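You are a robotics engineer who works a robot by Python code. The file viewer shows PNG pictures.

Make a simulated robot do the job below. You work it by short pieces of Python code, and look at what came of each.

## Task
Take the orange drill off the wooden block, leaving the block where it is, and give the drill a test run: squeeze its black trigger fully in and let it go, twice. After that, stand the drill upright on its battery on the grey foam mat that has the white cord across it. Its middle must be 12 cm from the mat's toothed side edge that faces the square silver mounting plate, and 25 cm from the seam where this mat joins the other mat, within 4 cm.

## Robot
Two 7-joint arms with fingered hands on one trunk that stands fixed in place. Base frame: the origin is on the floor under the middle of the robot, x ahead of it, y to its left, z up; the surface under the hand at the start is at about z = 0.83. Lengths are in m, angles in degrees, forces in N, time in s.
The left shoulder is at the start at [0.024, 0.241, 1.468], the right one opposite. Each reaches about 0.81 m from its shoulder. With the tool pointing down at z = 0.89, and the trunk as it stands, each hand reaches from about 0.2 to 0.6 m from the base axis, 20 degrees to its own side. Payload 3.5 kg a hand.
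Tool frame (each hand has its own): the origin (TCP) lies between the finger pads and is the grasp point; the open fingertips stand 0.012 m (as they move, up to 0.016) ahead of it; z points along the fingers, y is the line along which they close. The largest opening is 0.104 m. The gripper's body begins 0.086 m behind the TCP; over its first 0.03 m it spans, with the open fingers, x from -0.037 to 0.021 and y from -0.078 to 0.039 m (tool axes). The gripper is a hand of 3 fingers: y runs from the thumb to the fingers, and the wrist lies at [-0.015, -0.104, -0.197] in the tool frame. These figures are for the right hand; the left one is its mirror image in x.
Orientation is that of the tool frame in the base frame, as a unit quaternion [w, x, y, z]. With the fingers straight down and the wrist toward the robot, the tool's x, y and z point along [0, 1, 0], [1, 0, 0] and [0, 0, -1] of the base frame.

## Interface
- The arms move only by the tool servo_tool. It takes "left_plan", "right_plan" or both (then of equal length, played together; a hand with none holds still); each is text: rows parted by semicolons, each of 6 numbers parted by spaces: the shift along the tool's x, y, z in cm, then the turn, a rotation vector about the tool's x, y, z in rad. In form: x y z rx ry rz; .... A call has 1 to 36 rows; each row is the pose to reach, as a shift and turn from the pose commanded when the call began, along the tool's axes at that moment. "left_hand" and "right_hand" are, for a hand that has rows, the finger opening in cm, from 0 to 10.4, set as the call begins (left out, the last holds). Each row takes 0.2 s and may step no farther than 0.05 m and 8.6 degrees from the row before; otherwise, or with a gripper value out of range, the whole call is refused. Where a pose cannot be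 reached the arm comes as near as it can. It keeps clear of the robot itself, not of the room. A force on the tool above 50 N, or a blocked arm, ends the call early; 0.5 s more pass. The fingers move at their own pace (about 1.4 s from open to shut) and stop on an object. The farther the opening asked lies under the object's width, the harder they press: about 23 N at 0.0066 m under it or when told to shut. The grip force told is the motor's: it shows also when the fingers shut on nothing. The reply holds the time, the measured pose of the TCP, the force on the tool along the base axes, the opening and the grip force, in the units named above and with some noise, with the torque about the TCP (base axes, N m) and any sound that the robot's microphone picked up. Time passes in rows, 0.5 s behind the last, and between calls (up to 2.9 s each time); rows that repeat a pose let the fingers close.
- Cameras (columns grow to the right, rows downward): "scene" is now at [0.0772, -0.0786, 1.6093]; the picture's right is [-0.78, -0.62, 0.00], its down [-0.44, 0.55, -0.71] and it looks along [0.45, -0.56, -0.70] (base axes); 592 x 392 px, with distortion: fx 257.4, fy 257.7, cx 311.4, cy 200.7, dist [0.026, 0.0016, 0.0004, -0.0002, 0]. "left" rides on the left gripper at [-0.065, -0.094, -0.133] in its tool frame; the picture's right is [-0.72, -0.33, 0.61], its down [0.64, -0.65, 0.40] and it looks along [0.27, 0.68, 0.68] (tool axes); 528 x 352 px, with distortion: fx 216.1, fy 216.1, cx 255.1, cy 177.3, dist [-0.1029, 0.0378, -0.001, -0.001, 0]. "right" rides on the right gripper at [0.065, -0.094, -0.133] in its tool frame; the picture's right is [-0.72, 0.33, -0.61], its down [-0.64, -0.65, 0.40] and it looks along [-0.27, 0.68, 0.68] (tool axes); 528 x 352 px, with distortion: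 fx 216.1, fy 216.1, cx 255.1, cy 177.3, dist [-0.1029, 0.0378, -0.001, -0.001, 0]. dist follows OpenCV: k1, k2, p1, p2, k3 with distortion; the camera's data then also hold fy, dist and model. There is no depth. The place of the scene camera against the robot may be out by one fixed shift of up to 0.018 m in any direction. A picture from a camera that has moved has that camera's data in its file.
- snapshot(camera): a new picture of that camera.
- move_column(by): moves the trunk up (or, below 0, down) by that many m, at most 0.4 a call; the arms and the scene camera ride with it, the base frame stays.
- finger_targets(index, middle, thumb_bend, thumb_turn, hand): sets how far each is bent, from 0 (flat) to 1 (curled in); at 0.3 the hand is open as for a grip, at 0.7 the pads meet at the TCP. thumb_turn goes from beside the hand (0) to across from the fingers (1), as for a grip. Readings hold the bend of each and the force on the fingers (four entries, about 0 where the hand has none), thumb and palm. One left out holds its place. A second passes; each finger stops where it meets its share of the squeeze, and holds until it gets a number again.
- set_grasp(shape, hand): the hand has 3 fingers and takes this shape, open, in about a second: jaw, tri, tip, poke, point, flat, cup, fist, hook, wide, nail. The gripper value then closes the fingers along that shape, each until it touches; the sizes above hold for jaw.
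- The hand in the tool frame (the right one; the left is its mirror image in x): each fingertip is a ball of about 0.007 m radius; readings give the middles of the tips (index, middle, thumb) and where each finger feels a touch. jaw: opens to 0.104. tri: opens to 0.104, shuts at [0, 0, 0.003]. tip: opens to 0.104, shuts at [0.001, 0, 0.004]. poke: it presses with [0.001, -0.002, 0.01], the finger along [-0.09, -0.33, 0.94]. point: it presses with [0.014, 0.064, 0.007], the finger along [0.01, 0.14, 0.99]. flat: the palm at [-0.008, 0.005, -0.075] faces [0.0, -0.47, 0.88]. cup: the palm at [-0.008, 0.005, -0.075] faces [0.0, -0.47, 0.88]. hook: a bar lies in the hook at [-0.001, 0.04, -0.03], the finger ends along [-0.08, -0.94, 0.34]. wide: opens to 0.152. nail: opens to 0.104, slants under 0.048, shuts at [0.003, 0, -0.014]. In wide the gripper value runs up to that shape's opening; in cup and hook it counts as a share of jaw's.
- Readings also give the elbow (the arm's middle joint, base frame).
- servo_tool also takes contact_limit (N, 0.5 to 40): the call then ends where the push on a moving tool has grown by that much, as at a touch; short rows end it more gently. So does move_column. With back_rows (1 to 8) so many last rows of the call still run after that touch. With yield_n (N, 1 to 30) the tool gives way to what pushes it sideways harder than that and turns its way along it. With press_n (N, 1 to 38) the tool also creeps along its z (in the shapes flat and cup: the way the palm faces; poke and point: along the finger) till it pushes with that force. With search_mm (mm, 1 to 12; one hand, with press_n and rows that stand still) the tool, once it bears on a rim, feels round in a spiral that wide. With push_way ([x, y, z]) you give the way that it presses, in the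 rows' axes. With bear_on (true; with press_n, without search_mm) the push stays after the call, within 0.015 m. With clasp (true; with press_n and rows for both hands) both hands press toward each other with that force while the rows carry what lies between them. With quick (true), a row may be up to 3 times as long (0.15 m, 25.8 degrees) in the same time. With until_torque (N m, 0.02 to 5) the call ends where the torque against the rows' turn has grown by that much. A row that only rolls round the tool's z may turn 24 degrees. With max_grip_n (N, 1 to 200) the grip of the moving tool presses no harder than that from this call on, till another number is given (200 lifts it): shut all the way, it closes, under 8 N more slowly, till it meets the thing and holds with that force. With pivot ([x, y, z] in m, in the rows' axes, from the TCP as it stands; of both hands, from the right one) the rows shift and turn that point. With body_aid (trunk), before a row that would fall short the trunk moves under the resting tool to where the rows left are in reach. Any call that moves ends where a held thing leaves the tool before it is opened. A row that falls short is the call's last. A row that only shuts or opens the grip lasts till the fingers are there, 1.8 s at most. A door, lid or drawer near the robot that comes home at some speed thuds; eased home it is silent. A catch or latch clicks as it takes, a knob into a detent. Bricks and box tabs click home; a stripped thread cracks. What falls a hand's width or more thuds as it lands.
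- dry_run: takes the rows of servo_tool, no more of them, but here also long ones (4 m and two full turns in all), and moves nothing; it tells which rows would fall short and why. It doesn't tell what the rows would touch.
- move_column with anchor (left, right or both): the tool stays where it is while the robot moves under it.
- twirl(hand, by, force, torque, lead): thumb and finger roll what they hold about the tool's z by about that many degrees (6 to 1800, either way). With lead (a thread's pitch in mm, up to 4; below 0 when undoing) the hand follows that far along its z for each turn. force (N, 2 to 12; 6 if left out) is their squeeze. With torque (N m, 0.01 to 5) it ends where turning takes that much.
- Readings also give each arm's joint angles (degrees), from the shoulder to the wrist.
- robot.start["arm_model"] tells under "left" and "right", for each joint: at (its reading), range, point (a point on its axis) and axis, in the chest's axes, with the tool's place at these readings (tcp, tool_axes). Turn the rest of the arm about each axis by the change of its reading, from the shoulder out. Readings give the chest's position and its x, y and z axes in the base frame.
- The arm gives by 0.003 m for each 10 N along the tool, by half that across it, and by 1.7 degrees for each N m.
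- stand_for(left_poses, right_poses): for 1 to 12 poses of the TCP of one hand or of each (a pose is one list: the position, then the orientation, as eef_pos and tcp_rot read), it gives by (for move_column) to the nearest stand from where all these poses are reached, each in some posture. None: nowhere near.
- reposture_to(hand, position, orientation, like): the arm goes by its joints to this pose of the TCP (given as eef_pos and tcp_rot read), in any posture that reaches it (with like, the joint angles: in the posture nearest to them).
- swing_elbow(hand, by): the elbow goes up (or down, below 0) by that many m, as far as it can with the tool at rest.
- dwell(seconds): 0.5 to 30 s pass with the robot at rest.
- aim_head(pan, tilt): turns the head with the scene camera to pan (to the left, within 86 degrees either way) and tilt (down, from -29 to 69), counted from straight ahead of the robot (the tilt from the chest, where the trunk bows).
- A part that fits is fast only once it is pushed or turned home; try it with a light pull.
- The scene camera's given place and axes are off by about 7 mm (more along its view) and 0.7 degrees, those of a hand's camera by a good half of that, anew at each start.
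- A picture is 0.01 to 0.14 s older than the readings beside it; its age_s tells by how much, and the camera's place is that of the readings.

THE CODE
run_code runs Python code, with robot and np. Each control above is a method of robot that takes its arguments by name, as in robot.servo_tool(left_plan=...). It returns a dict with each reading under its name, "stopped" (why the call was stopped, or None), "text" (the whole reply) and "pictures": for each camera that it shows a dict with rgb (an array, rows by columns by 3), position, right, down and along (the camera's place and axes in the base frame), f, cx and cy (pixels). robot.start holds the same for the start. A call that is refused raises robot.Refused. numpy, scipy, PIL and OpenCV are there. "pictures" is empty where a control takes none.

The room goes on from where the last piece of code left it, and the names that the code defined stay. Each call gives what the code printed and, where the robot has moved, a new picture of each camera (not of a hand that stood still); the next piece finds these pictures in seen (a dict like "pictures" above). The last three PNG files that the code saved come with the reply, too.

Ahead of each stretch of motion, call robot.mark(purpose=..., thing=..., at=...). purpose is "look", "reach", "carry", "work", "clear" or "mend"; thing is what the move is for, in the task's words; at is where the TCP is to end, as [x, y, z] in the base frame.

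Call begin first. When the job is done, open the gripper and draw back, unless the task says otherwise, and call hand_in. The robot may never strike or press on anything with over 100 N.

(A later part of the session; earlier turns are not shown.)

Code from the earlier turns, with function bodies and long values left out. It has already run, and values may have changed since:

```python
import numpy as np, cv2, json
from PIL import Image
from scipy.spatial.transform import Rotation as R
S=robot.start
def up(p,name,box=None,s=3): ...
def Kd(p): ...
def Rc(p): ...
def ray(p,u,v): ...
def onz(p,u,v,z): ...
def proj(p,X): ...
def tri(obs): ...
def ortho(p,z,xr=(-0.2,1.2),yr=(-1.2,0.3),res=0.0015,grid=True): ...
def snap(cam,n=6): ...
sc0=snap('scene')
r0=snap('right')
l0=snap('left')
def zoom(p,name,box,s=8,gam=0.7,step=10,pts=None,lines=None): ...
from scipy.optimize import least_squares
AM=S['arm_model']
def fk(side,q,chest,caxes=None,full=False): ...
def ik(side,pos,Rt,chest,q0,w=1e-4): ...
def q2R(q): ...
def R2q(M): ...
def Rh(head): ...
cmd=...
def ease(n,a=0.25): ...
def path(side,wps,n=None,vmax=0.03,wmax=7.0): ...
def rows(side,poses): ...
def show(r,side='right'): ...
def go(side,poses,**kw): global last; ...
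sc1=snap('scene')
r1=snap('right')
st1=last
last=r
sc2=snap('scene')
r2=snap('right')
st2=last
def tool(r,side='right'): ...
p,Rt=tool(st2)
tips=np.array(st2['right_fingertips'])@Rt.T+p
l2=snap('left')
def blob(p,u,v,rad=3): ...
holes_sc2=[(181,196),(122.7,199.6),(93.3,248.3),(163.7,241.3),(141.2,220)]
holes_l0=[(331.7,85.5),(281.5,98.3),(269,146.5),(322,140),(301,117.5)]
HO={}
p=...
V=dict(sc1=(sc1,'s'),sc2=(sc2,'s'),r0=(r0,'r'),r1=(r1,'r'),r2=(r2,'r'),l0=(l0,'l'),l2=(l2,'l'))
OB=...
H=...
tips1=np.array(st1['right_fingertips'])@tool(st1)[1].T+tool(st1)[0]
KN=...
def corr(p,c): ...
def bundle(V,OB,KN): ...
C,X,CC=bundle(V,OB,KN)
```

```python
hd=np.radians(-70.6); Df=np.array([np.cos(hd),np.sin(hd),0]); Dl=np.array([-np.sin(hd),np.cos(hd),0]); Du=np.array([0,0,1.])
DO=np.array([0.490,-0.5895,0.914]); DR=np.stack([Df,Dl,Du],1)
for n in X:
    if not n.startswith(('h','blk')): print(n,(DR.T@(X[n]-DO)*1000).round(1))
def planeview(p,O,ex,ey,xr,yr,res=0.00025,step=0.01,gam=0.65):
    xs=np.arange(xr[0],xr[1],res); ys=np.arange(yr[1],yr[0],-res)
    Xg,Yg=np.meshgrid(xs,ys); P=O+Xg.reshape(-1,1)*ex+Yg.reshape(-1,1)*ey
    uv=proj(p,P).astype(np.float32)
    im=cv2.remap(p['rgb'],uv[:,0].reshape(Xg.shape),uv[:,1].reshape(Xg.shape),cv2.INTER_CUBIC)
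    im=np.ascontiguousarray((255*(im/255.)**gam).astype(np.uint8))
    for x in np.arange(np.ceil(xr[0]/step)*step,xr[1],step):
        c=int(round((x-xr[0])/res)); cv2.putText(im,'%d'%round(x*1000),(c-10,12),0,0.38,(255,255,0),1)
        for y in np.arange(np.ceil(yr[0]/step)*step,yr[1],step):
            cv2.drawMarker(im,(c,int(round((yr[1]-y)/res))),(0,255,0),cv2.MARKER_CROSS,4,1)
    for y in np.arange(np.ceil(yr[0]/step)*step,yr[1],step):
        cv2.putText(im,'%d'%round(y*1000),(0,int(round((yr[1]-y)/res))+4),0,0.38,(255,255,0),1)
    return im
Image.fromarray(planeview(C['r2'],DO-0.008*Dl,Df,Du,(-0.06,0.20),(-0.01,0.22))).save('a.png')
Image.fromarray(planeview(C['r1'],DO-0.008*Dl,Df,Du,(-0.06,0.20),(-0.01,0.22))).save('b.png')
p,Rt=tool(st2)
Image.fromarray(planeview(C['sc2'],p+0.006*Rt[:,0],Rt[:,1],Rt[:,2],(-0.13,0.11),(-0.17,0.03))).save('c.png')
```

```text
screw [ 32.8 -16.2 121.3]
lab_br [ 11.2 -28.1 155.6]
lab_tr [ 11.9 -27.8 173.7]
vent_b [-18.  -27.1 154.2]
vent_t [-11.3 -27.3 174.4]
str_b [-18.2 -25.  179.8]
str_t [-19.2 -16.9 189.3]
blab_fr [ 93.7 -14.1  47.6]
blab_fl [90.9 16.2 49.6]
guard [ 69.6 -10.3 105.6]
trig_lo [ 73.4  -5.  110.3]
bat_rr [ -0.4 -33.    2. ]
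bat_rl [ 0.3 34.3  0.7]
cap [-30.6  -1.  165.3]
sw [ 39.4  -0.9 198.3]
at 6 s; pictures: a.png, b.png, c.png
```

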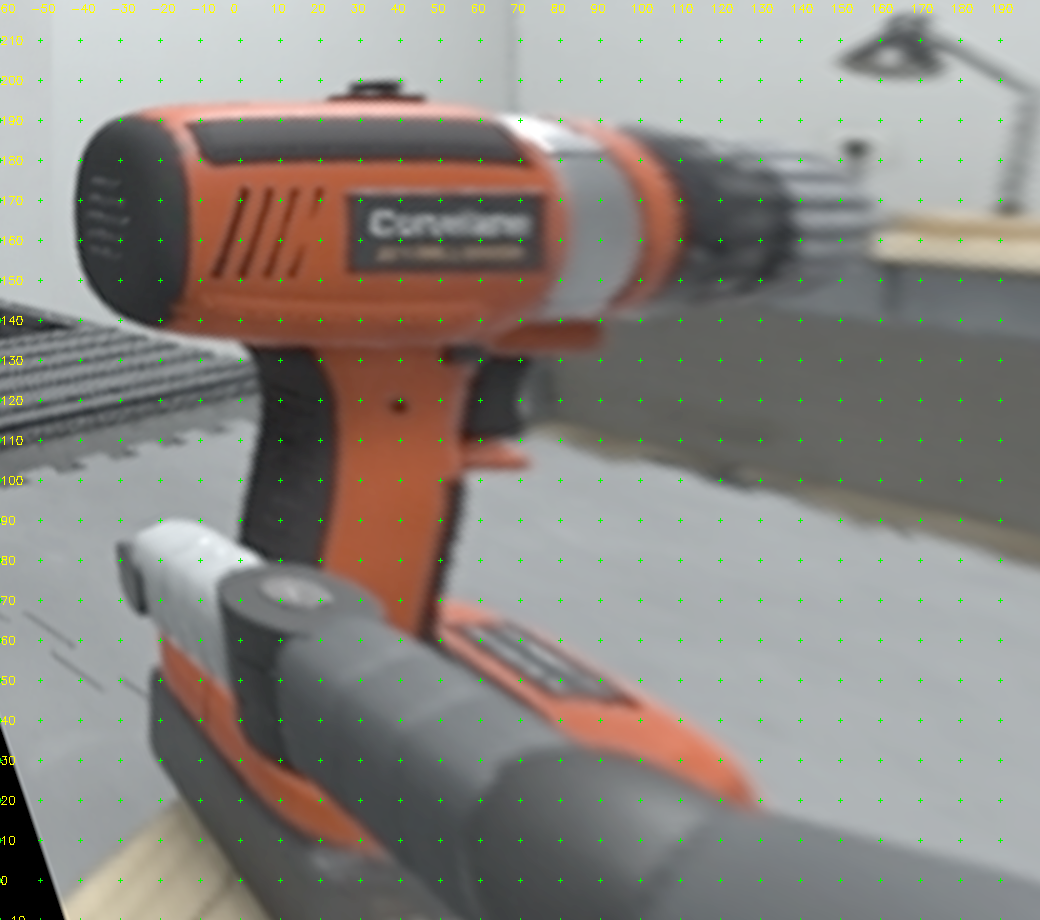

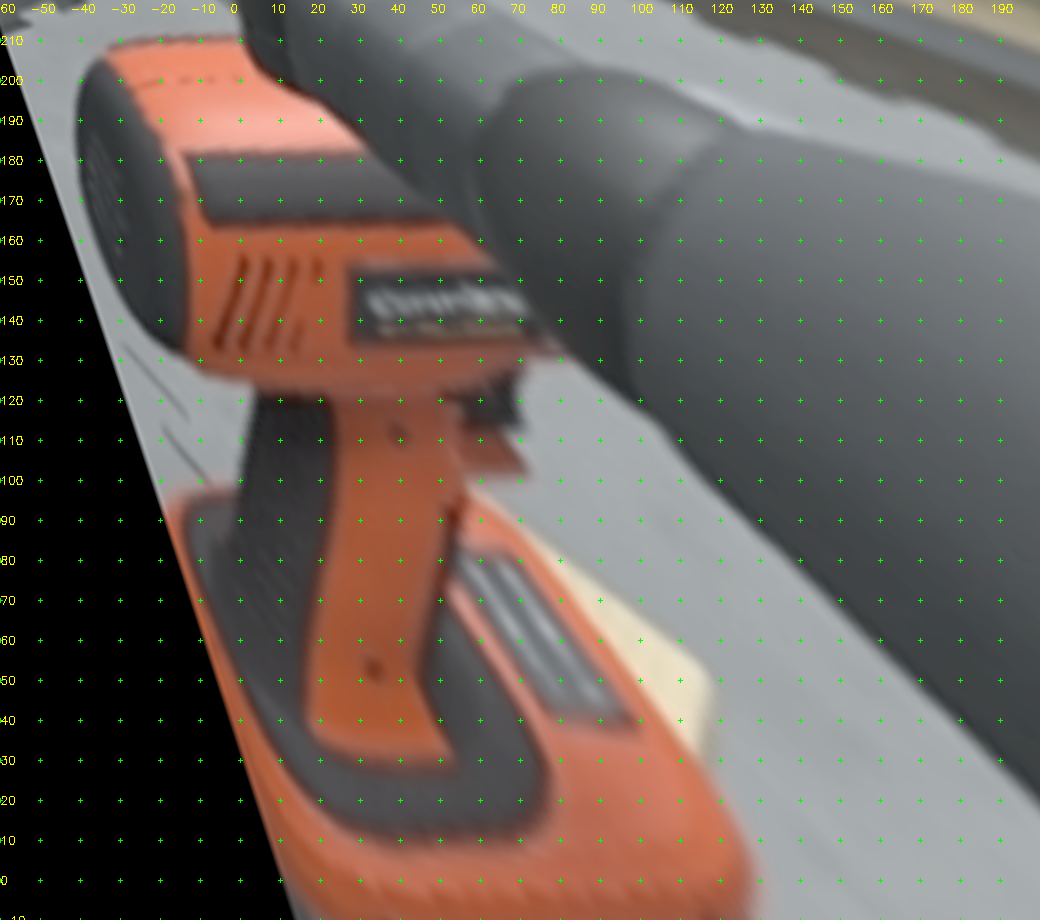

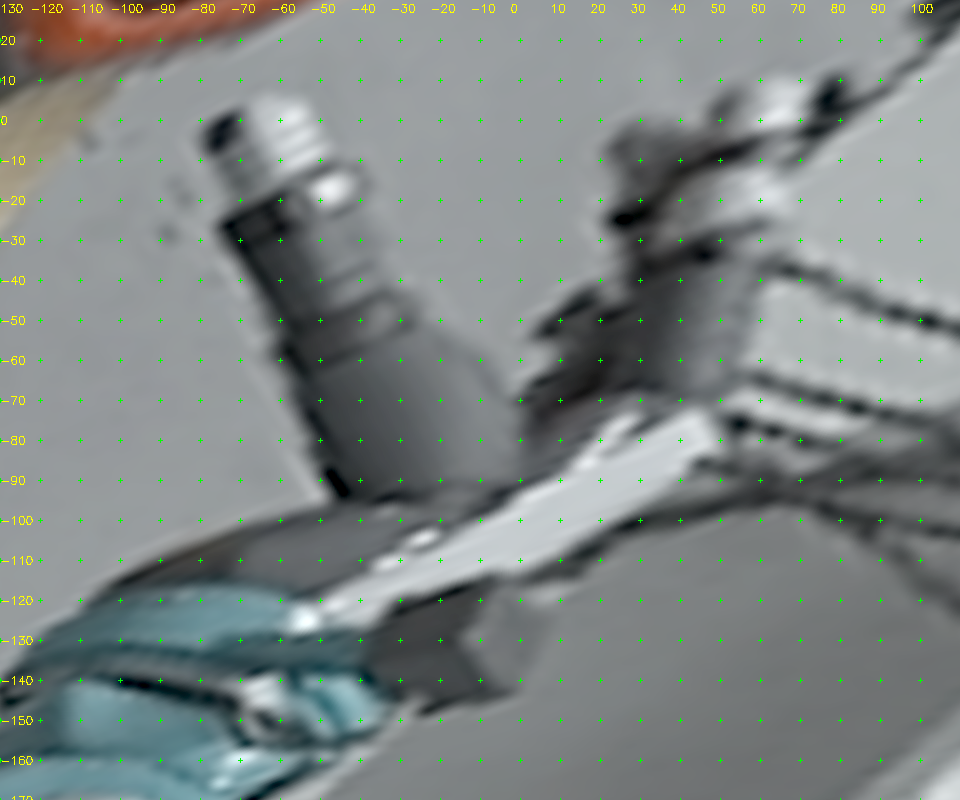

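```python
zoom(r0,'a.png',(245,110,405,240),s=7,gam=0.5)
zoom(l2,'b.png',(110,110,270,240),s=7,gam=0.5)
zoom(sc0,'c.png',(305,170,395,255),s=12,gam=0.5)
```

```text
at 6 s; pictures: a.png, b.png, c.png
```

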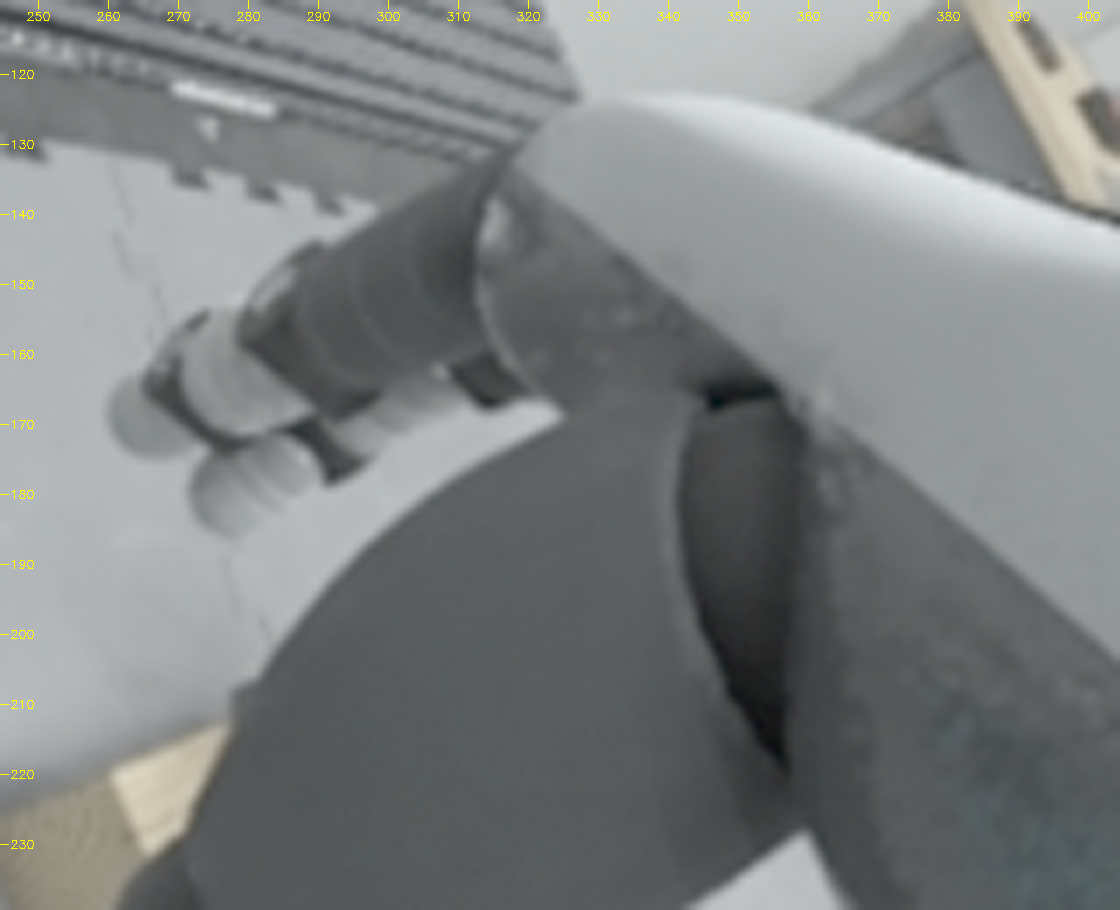

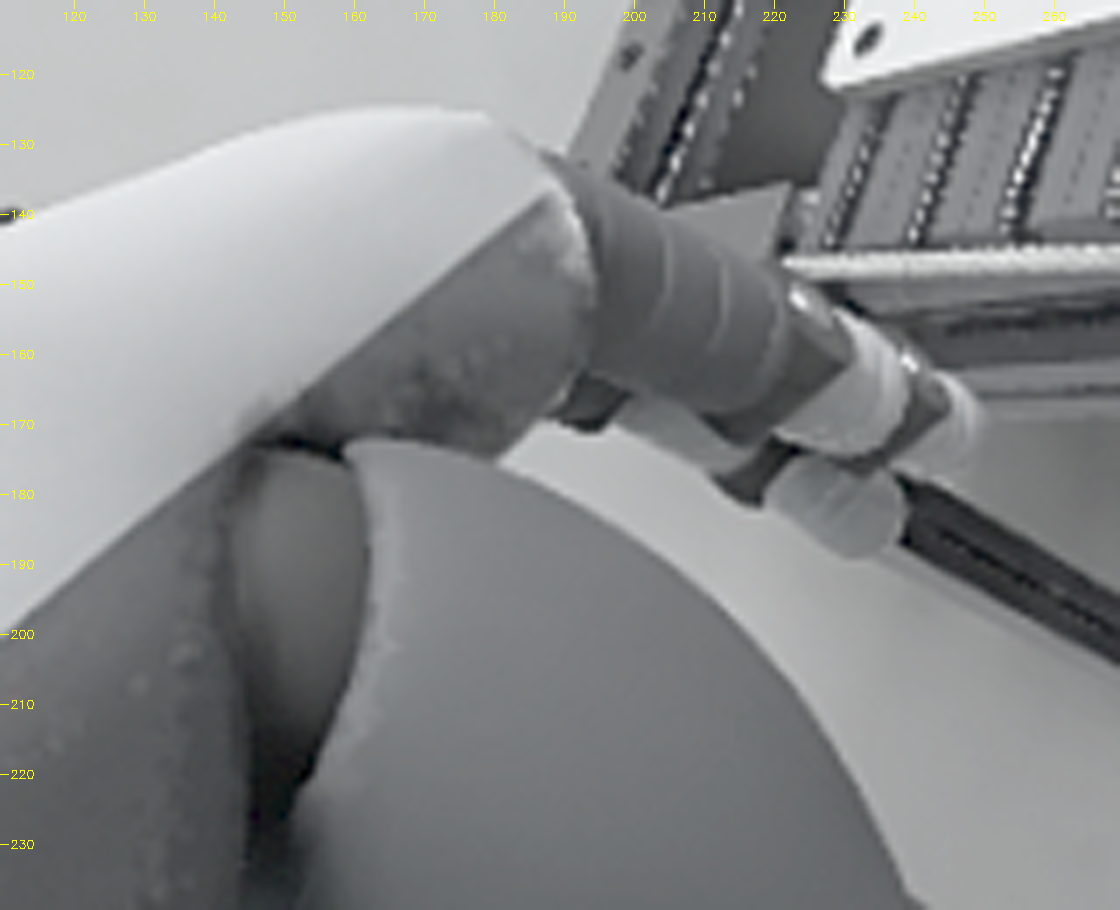

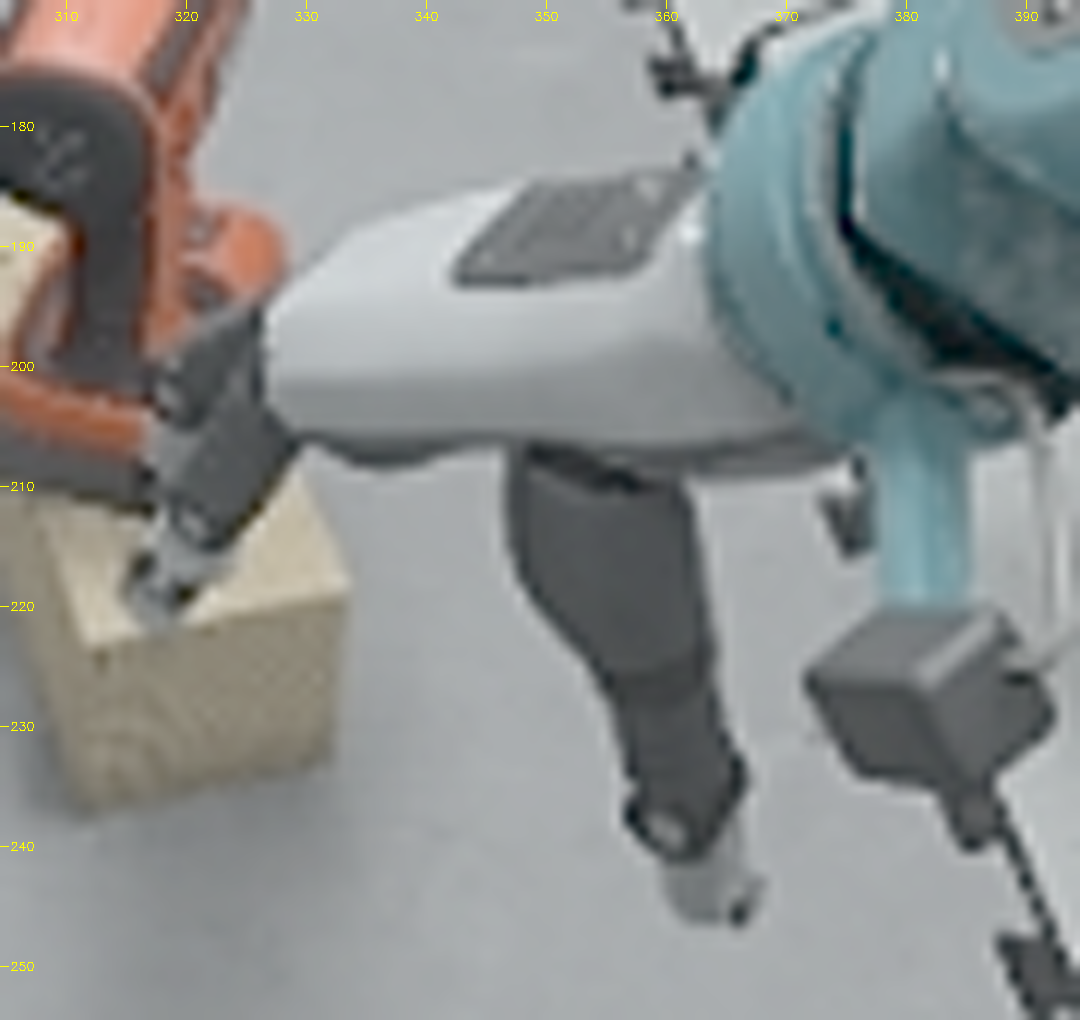

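```python
def intool(p,st):
    t,Rt=tool(st); q=dict(p); q['position']=Rt.T@(p['position']-t)
    for k in ['right','down','along']: q[k]=Rt.T@np.array(p[k])
    return q
T={'r':intool(C['r2'],st2),'s0':intool(corr(sc0,CC['s']),S),'s1':intool(C['sc1'],st1),'s2':intool(C['sc2'],st2)}
F={'pipcap':dict(r=(283.5,149),s0=(320.3,213)),
'dipcap':dict(r=(269.5,158.5),s0=(317,217.5)),
'itip':dict(r=(265.5,168.8),s0=(318.3,219.5),s2=(364.2,142.2)),
'pip':dict(r=(289,157),s0=(321.3,212.8),s2=(375,147.5),s1=(367,145.5)),
'dip':dict(r=(274.5,164),s0=(318,217.7),s2=(367.5,144)),
'thcap':dict(r=(228.3,269.3),s0=(359.7,238.5),s2=(353.8,162.7),s1=(345.7,159.7)),
'thdip':dict(r=(237,275),s0=(361.5,236.5),s2=(353.7,165.3),s1=(345.5,162.5)),
'thhub':dict(r=(278,248),s0=(359.5,226.5),s2=(367.3,166.3),s1=(358.5,163.3)),
'thbase':dict(r=(352,195),s0=(354.5,208),s2=(387,166.5),s1=(378,163)),
'palmcorner':dict(r=(317,133),s0=(327,204),s2=(387,153),s1=(379,150)),
'thtip':dict(r=(219,291),s0=(363.5,244),s2=(344.8,164.3)),
}
for n,o in F.items():
    P,e=tri([(T[k],*uv) for k,uv in o.items()]); print(n,(P*1000).round(1),e)
def bothplanes(name,x):
    ims=[planeview(T[k],np.array([x,0,0]),np.array([0,1.,0]),np.array([0,0,1.]),(-0.09,0.09),(-0.14,0.02),res=0.00025,gam=0.5) for k in ['r','s0']]
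    Image.fromarray(np.hstack(ims)).save(name)
bothplanes('a.png',0.008)
```

```text
pipcap [ 18.6  39.9 -40.9] [0.0004, 0.0004]
dipcap [ 15.   51.1 -15.8] [0.0005, 0.0005]
itip [ 7.  55.4  1.6] [0.0009, 0.002, 0.0017]
pip [ 10.7  41.5 -36.7] [0.001, 0.0019, 0.0008, 0.0019]
dip [ 7.2 54.3 -9.4] [0.0023, 0.0016, 0.0009]
thcap [  9.7 -53.  -20.1] [0.0014, 0.0013, 0.0005, 0.0003]
thdip [  2.7 -53.5 -20.7] [0.0022, 0.0009, 0.0002, 0.0014]
thhub [  9.  -47.  -55.3] [0.0031, 0.0022, 0.0003, 0.001]
thbase [  17.6  -35.  -100.8] [0.0025, 0.0023, 0.0015, 0.002]
palmcorner [ 19.3  23.  -78.2] [0.0017, 0.0008, 0.0012, 0.0014]
thtip [ -0.3 -59.5   2.2] [0.0012, 0.0014, 0.0005]
at 6 s; pictures: a.png
```

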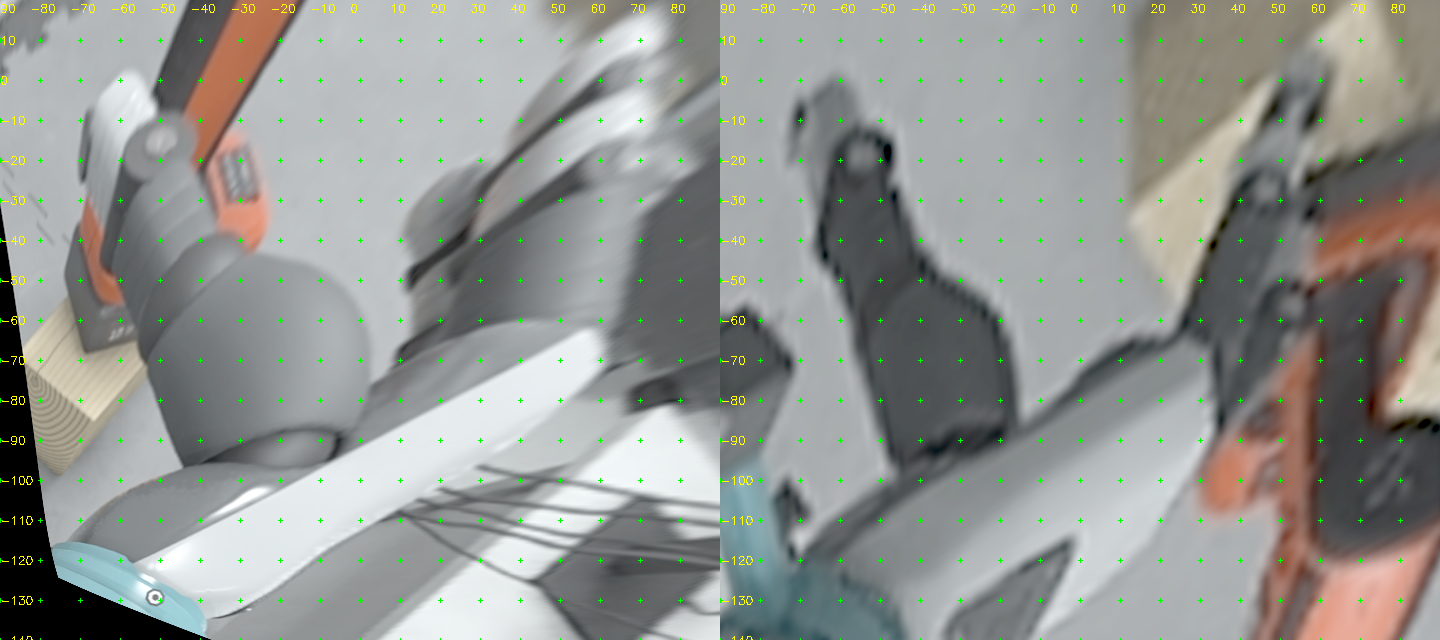

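```python
def armpts(side,st):
    m=AM[side]; q=st[side+'_joint angles']; Rm=np.eye(3); t=np.zeros(3); out=[]
    Cx=np.array(st['chest axes']).T; ch=np.array(st['chest position'])
    for i in range(7):
        a=np.array(m['axis'][i]);a=a/np.linalg.norm(a); p=np.array(m['point'][i])
        out.append((Cx@(Rm@p+t)+ch,Cx@Rm@a))
        Ri=R.from_rotvec(a*np.radians(q[i]-m['at'][i])).as_matrix(); t=Rm@(p-Ri@p)+t; Rm=Rm@Ri
    return out
def circ(c,a,r):
    u=np.cross(a,[0.3,0.5,0.8]);u/=np.linalg.norm(u);v=np.cross(a,u);t=np.linspace(0,2*np.pi,40)[:,None]
    return c+r*(np.cos(t)*u+np.sin(t)*v)
w,a=armpts('right',st2)[5]; print(w,a)
zoom(C['sc2'],'a.png',(370,160,480,270),s=8,lines=[circ(w+s*0.04*a,a,0.036) for s in (-1,1)],pts=[w])
w,a=armpts('left',st2)[5]; print(w,a)
zoom(C['sc2'],'b.png',(30,250,200,392),s=5,lines=[circ(w+s*0.04*a,a,0.036) for s in (-1,1)],pts=[w])
Image.fromarray(np.hstack([ortho(C['sc2'],0.826,(0.35,0.95),(-0.75,-0.05),res=0.001),ortho(C['l0'],0.826,(0.35,0.95),(-0.75,-0.05),res=0.001)])).save('c.png')
```

```text
[ 0.17996649 -0.53239001  1.02180458] [-0.26386937 -0.41418073 -0.87106401]
[ 0.30175886 -0.03995084  1.2027319 ] [-0.72810299 -0.40899428 -0.55001553]
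at 6 s; pictures: a.png, b.png, c.png
```

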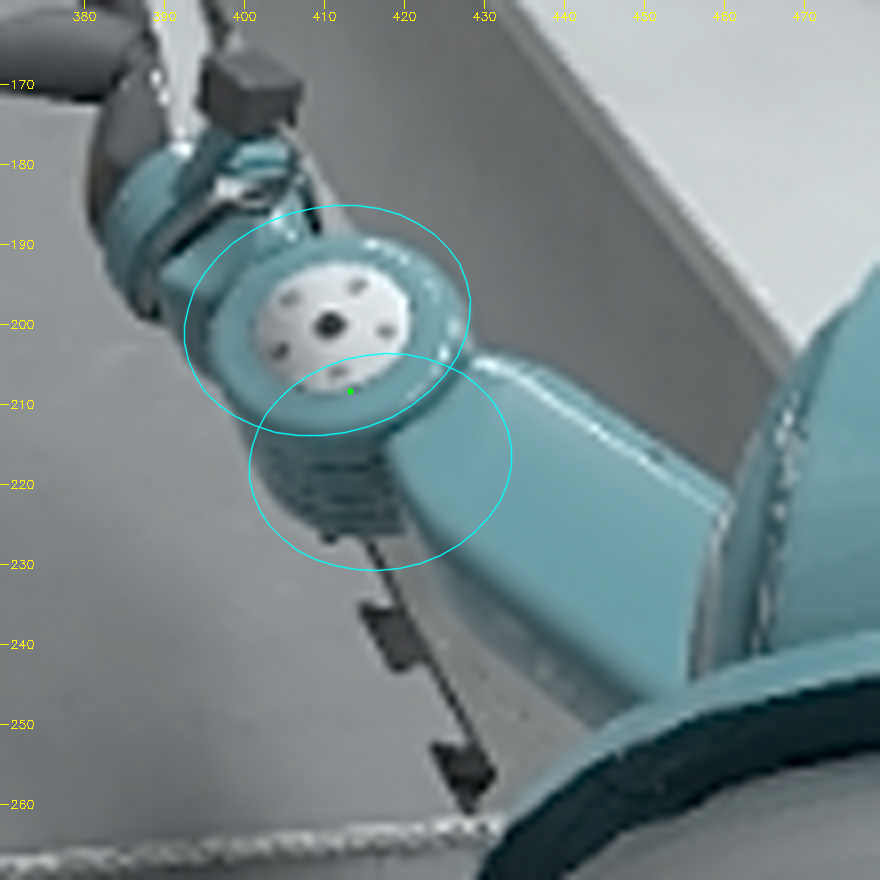

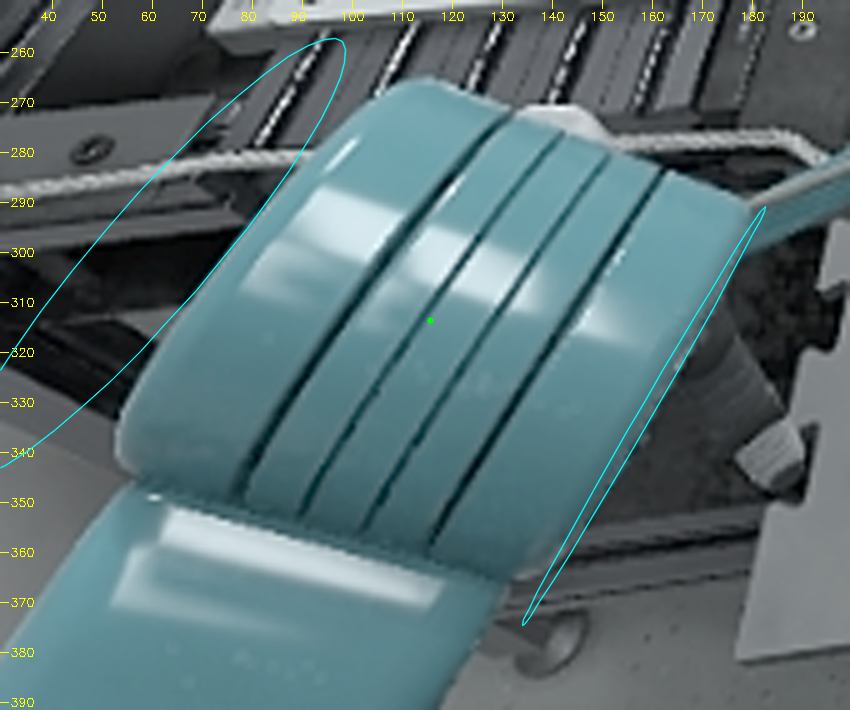

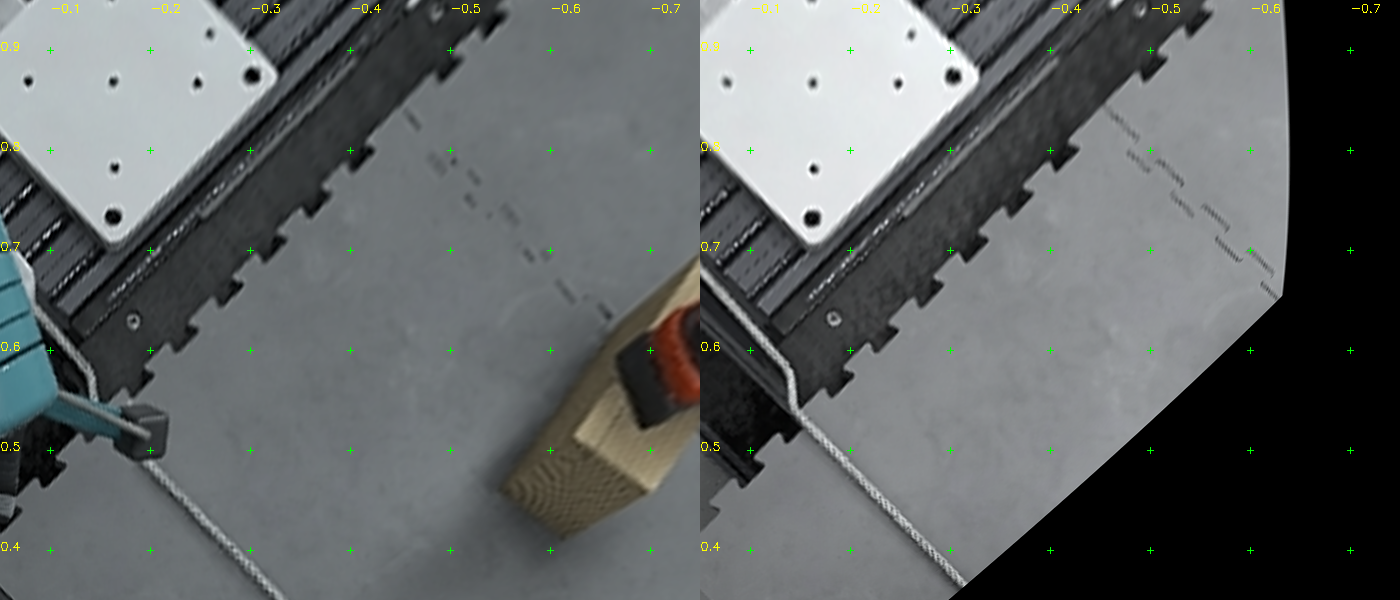

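```python
def grasp_pose(DO,DR,gam=8,pit=10,cy=-0.010,cz=-0.027,zm=0.094,fc=0.034):
    g=np.radians(gam)
    y=np.array([np.cos(g),-np.sin(g),0]); z=np.array([np.sin(g),np.cos(g),0]); x=np.array([0,0,1.])
    M=R.from_rotvec([0,-np.radians(pit),0]).as_matrix()@np.stack([x,y,z],1)   # tool axes in drill frame
    # middle finger axis at contact: tool point -> drill point
    pt=np.array([-0.0105,cy+0.030*np.cos(g),cz+0.030*np.sin(g)]); pd=np.array([fc+0.030,0,zm])
    return DO+DR@(pd-M@pt), DR@M
Gp,GR=grasp_pose(DO,DR); print(Gp,GR.round(3))
for n,pt in dict(itip=(5.6,58,3),ipip=(10,41,-39),mtip=(-10.9,59.5,4),ttip=(0,-58.7,1.6),tdip=(2.7,-53.5,-21),egg=(10,-38,-72),wrist=(-15,-104,-197)).items():
    print(n,(DR.T@(Gp+GR@np.array(pt)/1000-DO)*1000).round(1))
cmd['right']=(np.array([0.385,-0.62,1.035]),Rh(5))
ps=path('right',[(Gp-0.115*GR[:,2]+[0,0.004,0.002],GR),(Gp-0.07*GR[:,2],GR)],vmax=0.015,wmax=4)
print(len(ps)); print(robot.dry_run(right_plan=rows('right',ps+[(Gp,GR)]))['text'])
robot.mark(purpose='reach',thing='orange drill',at=[float(v) for v in Gp])
r=go('right',ps)
r3=corr(snap('right'),CC['r']); sc3=corr(snap('scene'),CC['s']); st3=last
zoom(r3,'a.png',(150,110,330,310),s=5)
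Image.fromarray(planeview(r3,DO-0.010*Dl,Df,Du,(-0.02,0.12),(0.06,0.16),res=0.00012)).save('b.png')
```

```text
[ 0.5292142  -0.62454989  1.01550313] [[-0.058  0.193  0.98 ]
 [ 0.164 -0.966  0.2  ]
 [ 0.985  0.172  0.024]]
itip [102.1  20.2 117.1]
ipip [ 79.  -19.  117.5]
mtip [106.6  21.  101.1]
ttip [-10.9  35.1  91.4]
tdip [-9.4 12.  94.5]
egg [ -2.6 -40.7 103.1]
wrist [ -79.7 -155.3   64.1]
9
every row is in reach
right fingertips at the last pose, as now bent (base frame): [[0.543, -0.679, 1.031], [0.545, -0.683, 1.015], [0.52, -0.567, 1.005]]
stopped: None
t: 8.9
right_eef_pos: [0.4609, -0.6384, 1.0131]
right_tcp_rot: [-0.012, 0.687, 0.128, 0.715]
right_wrist_force: [-0.7, 0.7, 0.6]
right_ft_torque: [-0.01, 0.01, 0.0]
right_width: 0.104
right_grip_force: 0.1
right_shape: jaw
right_bend: [0.3, 0.3, 0.3, 0.97]
right_finger forces: [0.1, 0.0, 0.0, 0.1, 0.0, 0.0]
right_fingertips: [[0.0056, 0.058, 0.0031], [-0.0109, 0.0595, 0.004], [-0.0004, -0.0587, 0.0016]]
right_joint angles: [-10.9, 48.8, 6.2, 69.9, 63.4, 29.7, 74.7]
right_elbow: [0.0234, -0.4694, 1.097]
right joints allow a turn about the tool's z of: [140.0, -40.0]
trunk travel left (down, up): [-0.392, 0.362]
chest position: [0.0241, 0.0007, 1.2973]
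chest axes: [[0.9978, 0.0, -0.0663], [0.0, 1.0, 0.0], [0.0663, 0.0, 0.9978]]
head pan, tilt: [-51.5, 44.4]
at 9 s; pictures: scene, right, a.png, b.png
```

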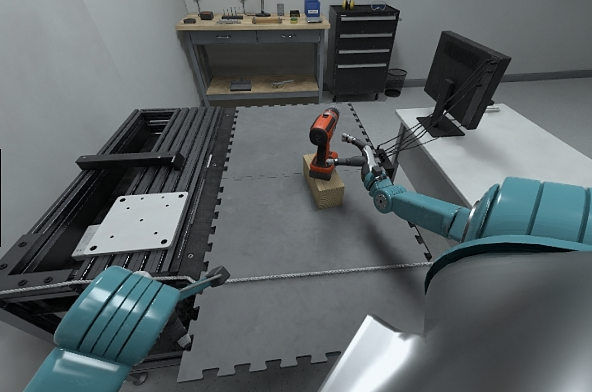

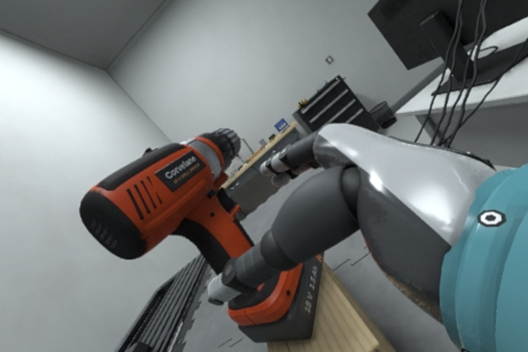

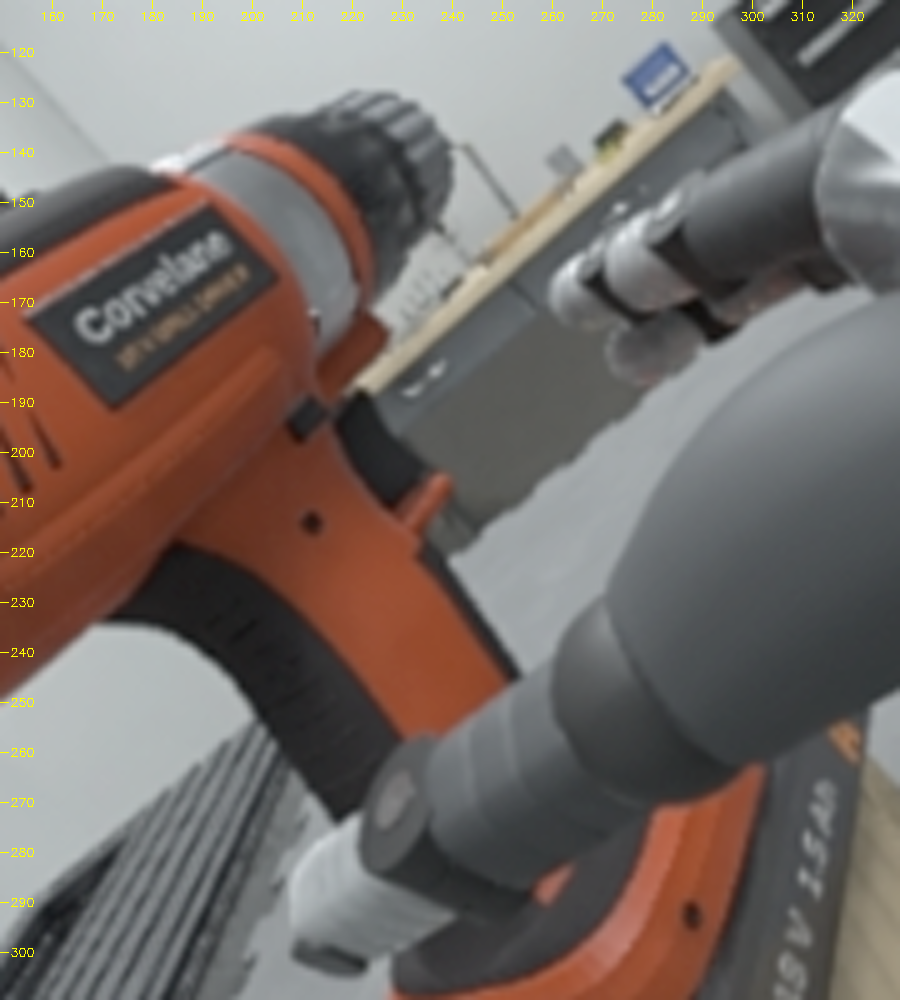

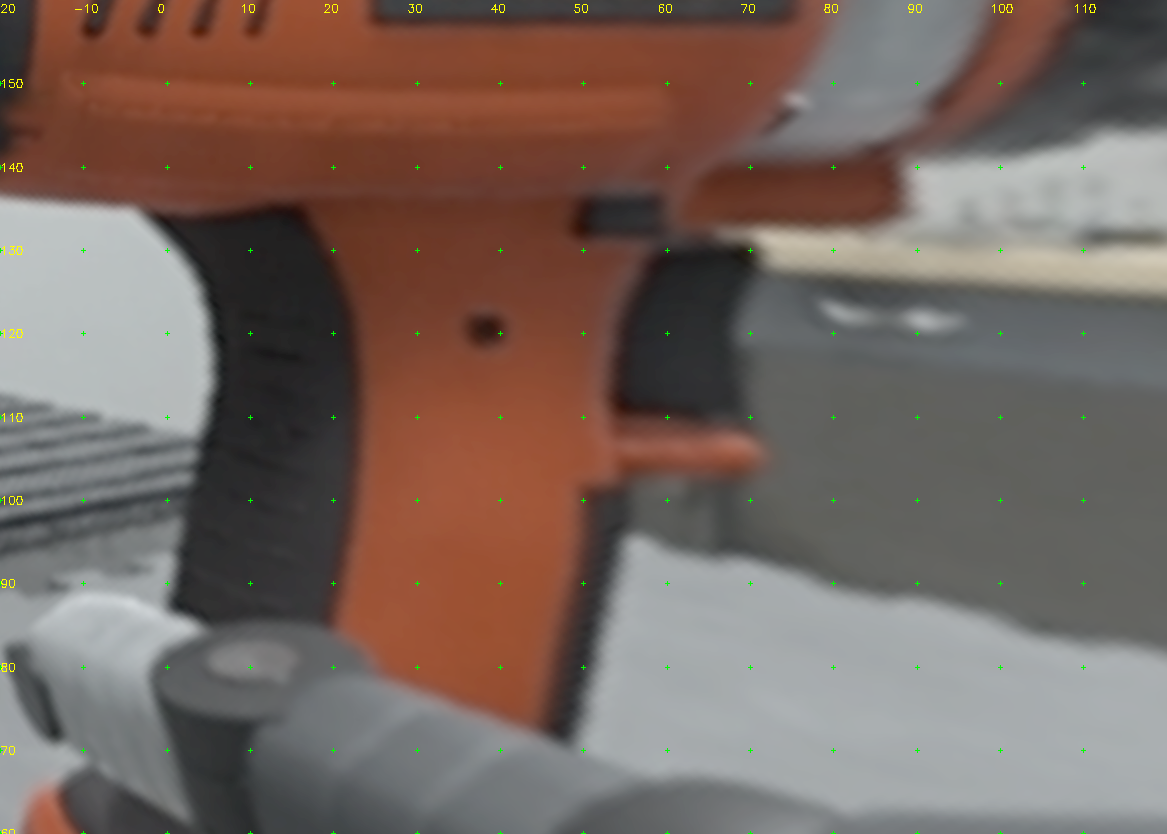

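```python
p,Rt=tool(st3); tips=np.array(st3['right_fingertips'])@Rt.T+p
print('tip px',proj(r3,tips).round(1),'screw',proj(r3,X['screw']).round(1))
Gp,GR=grasp_pose(DO,DR,cz=-0.025,zm=0.0935,fc=0.0335)
ps=path('right',[(Gp,GR)],vmax=0.014)
print(len(ps))
r=go('right',ps)
r4=corr(snap('right'),CC['r']); sc4=corr(snap('scene'),CC['s']); st4=last
print(Gp, np.degrees(R.from_matrix(GR.T@tool(last)[1]).as_rotvec()))
zoom(r4,'a.png',(170,100,370,310),s=5,gam=0.55,pts=[X['screw'],X['guard'],X['lab_br']])
zoom(sc4,'b.png',(290,100,390,212),s=9)
```

```text
tip px [[266.3 169.6]
 [277.7 179.7]
 [219.  290.8]] screw [[211.8 214.4]]
8
stopped: None
t: 10.8
right_eef_pos: [0.5272, -0.6247, 1.0139]
right_tcp_rot: [-0.011, 0.687, 0.128, 0.715]
right_wrist_force: [-0.1, 0.0, 0.8]
right_ft_torque: [0.02, -0.01, 0.01]
right_width: 0.104
right_grip_force: 0.0
right_shape: jaw
right_bend: [0.3, 0.3, 0.3, 0.97]
right_finger forces: [0.0, 0.0, 0.0, 0.1, 0.1, 0.0]
right_fingertips: [[0.0056, 0.058, 0.0031], [-0.0109, 0.0595, 0.004], [-0.0004, -0.0587, 0.0016]]
right_joint angles: [6.2, 45.7, -2.0, 60.6, 59.7, 26.5, 73.2]
right_elbow: [0.0798, -0.4559, 1.0872]
right joints allow a turn about the tool's z of: [20.0, -30.0]
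trunk travel left (down, up): [-0.392, 0.362]
chest position: [0.0242, 0.0007, 1.2973]
chest axes: [[0.9978, 0.0, -0.0663], [0.0, 1.0, 0.0], [0.0663, 0.0, 0.9978]]
head pan, tilt: [-51.5, 44.4]
[ 0.52708898 -0.62447758  1.0149548 ] [-0.07179007 -0.08027014  0.22985007]
at 11 s; pictures: scene, right, a.png, b.png
```

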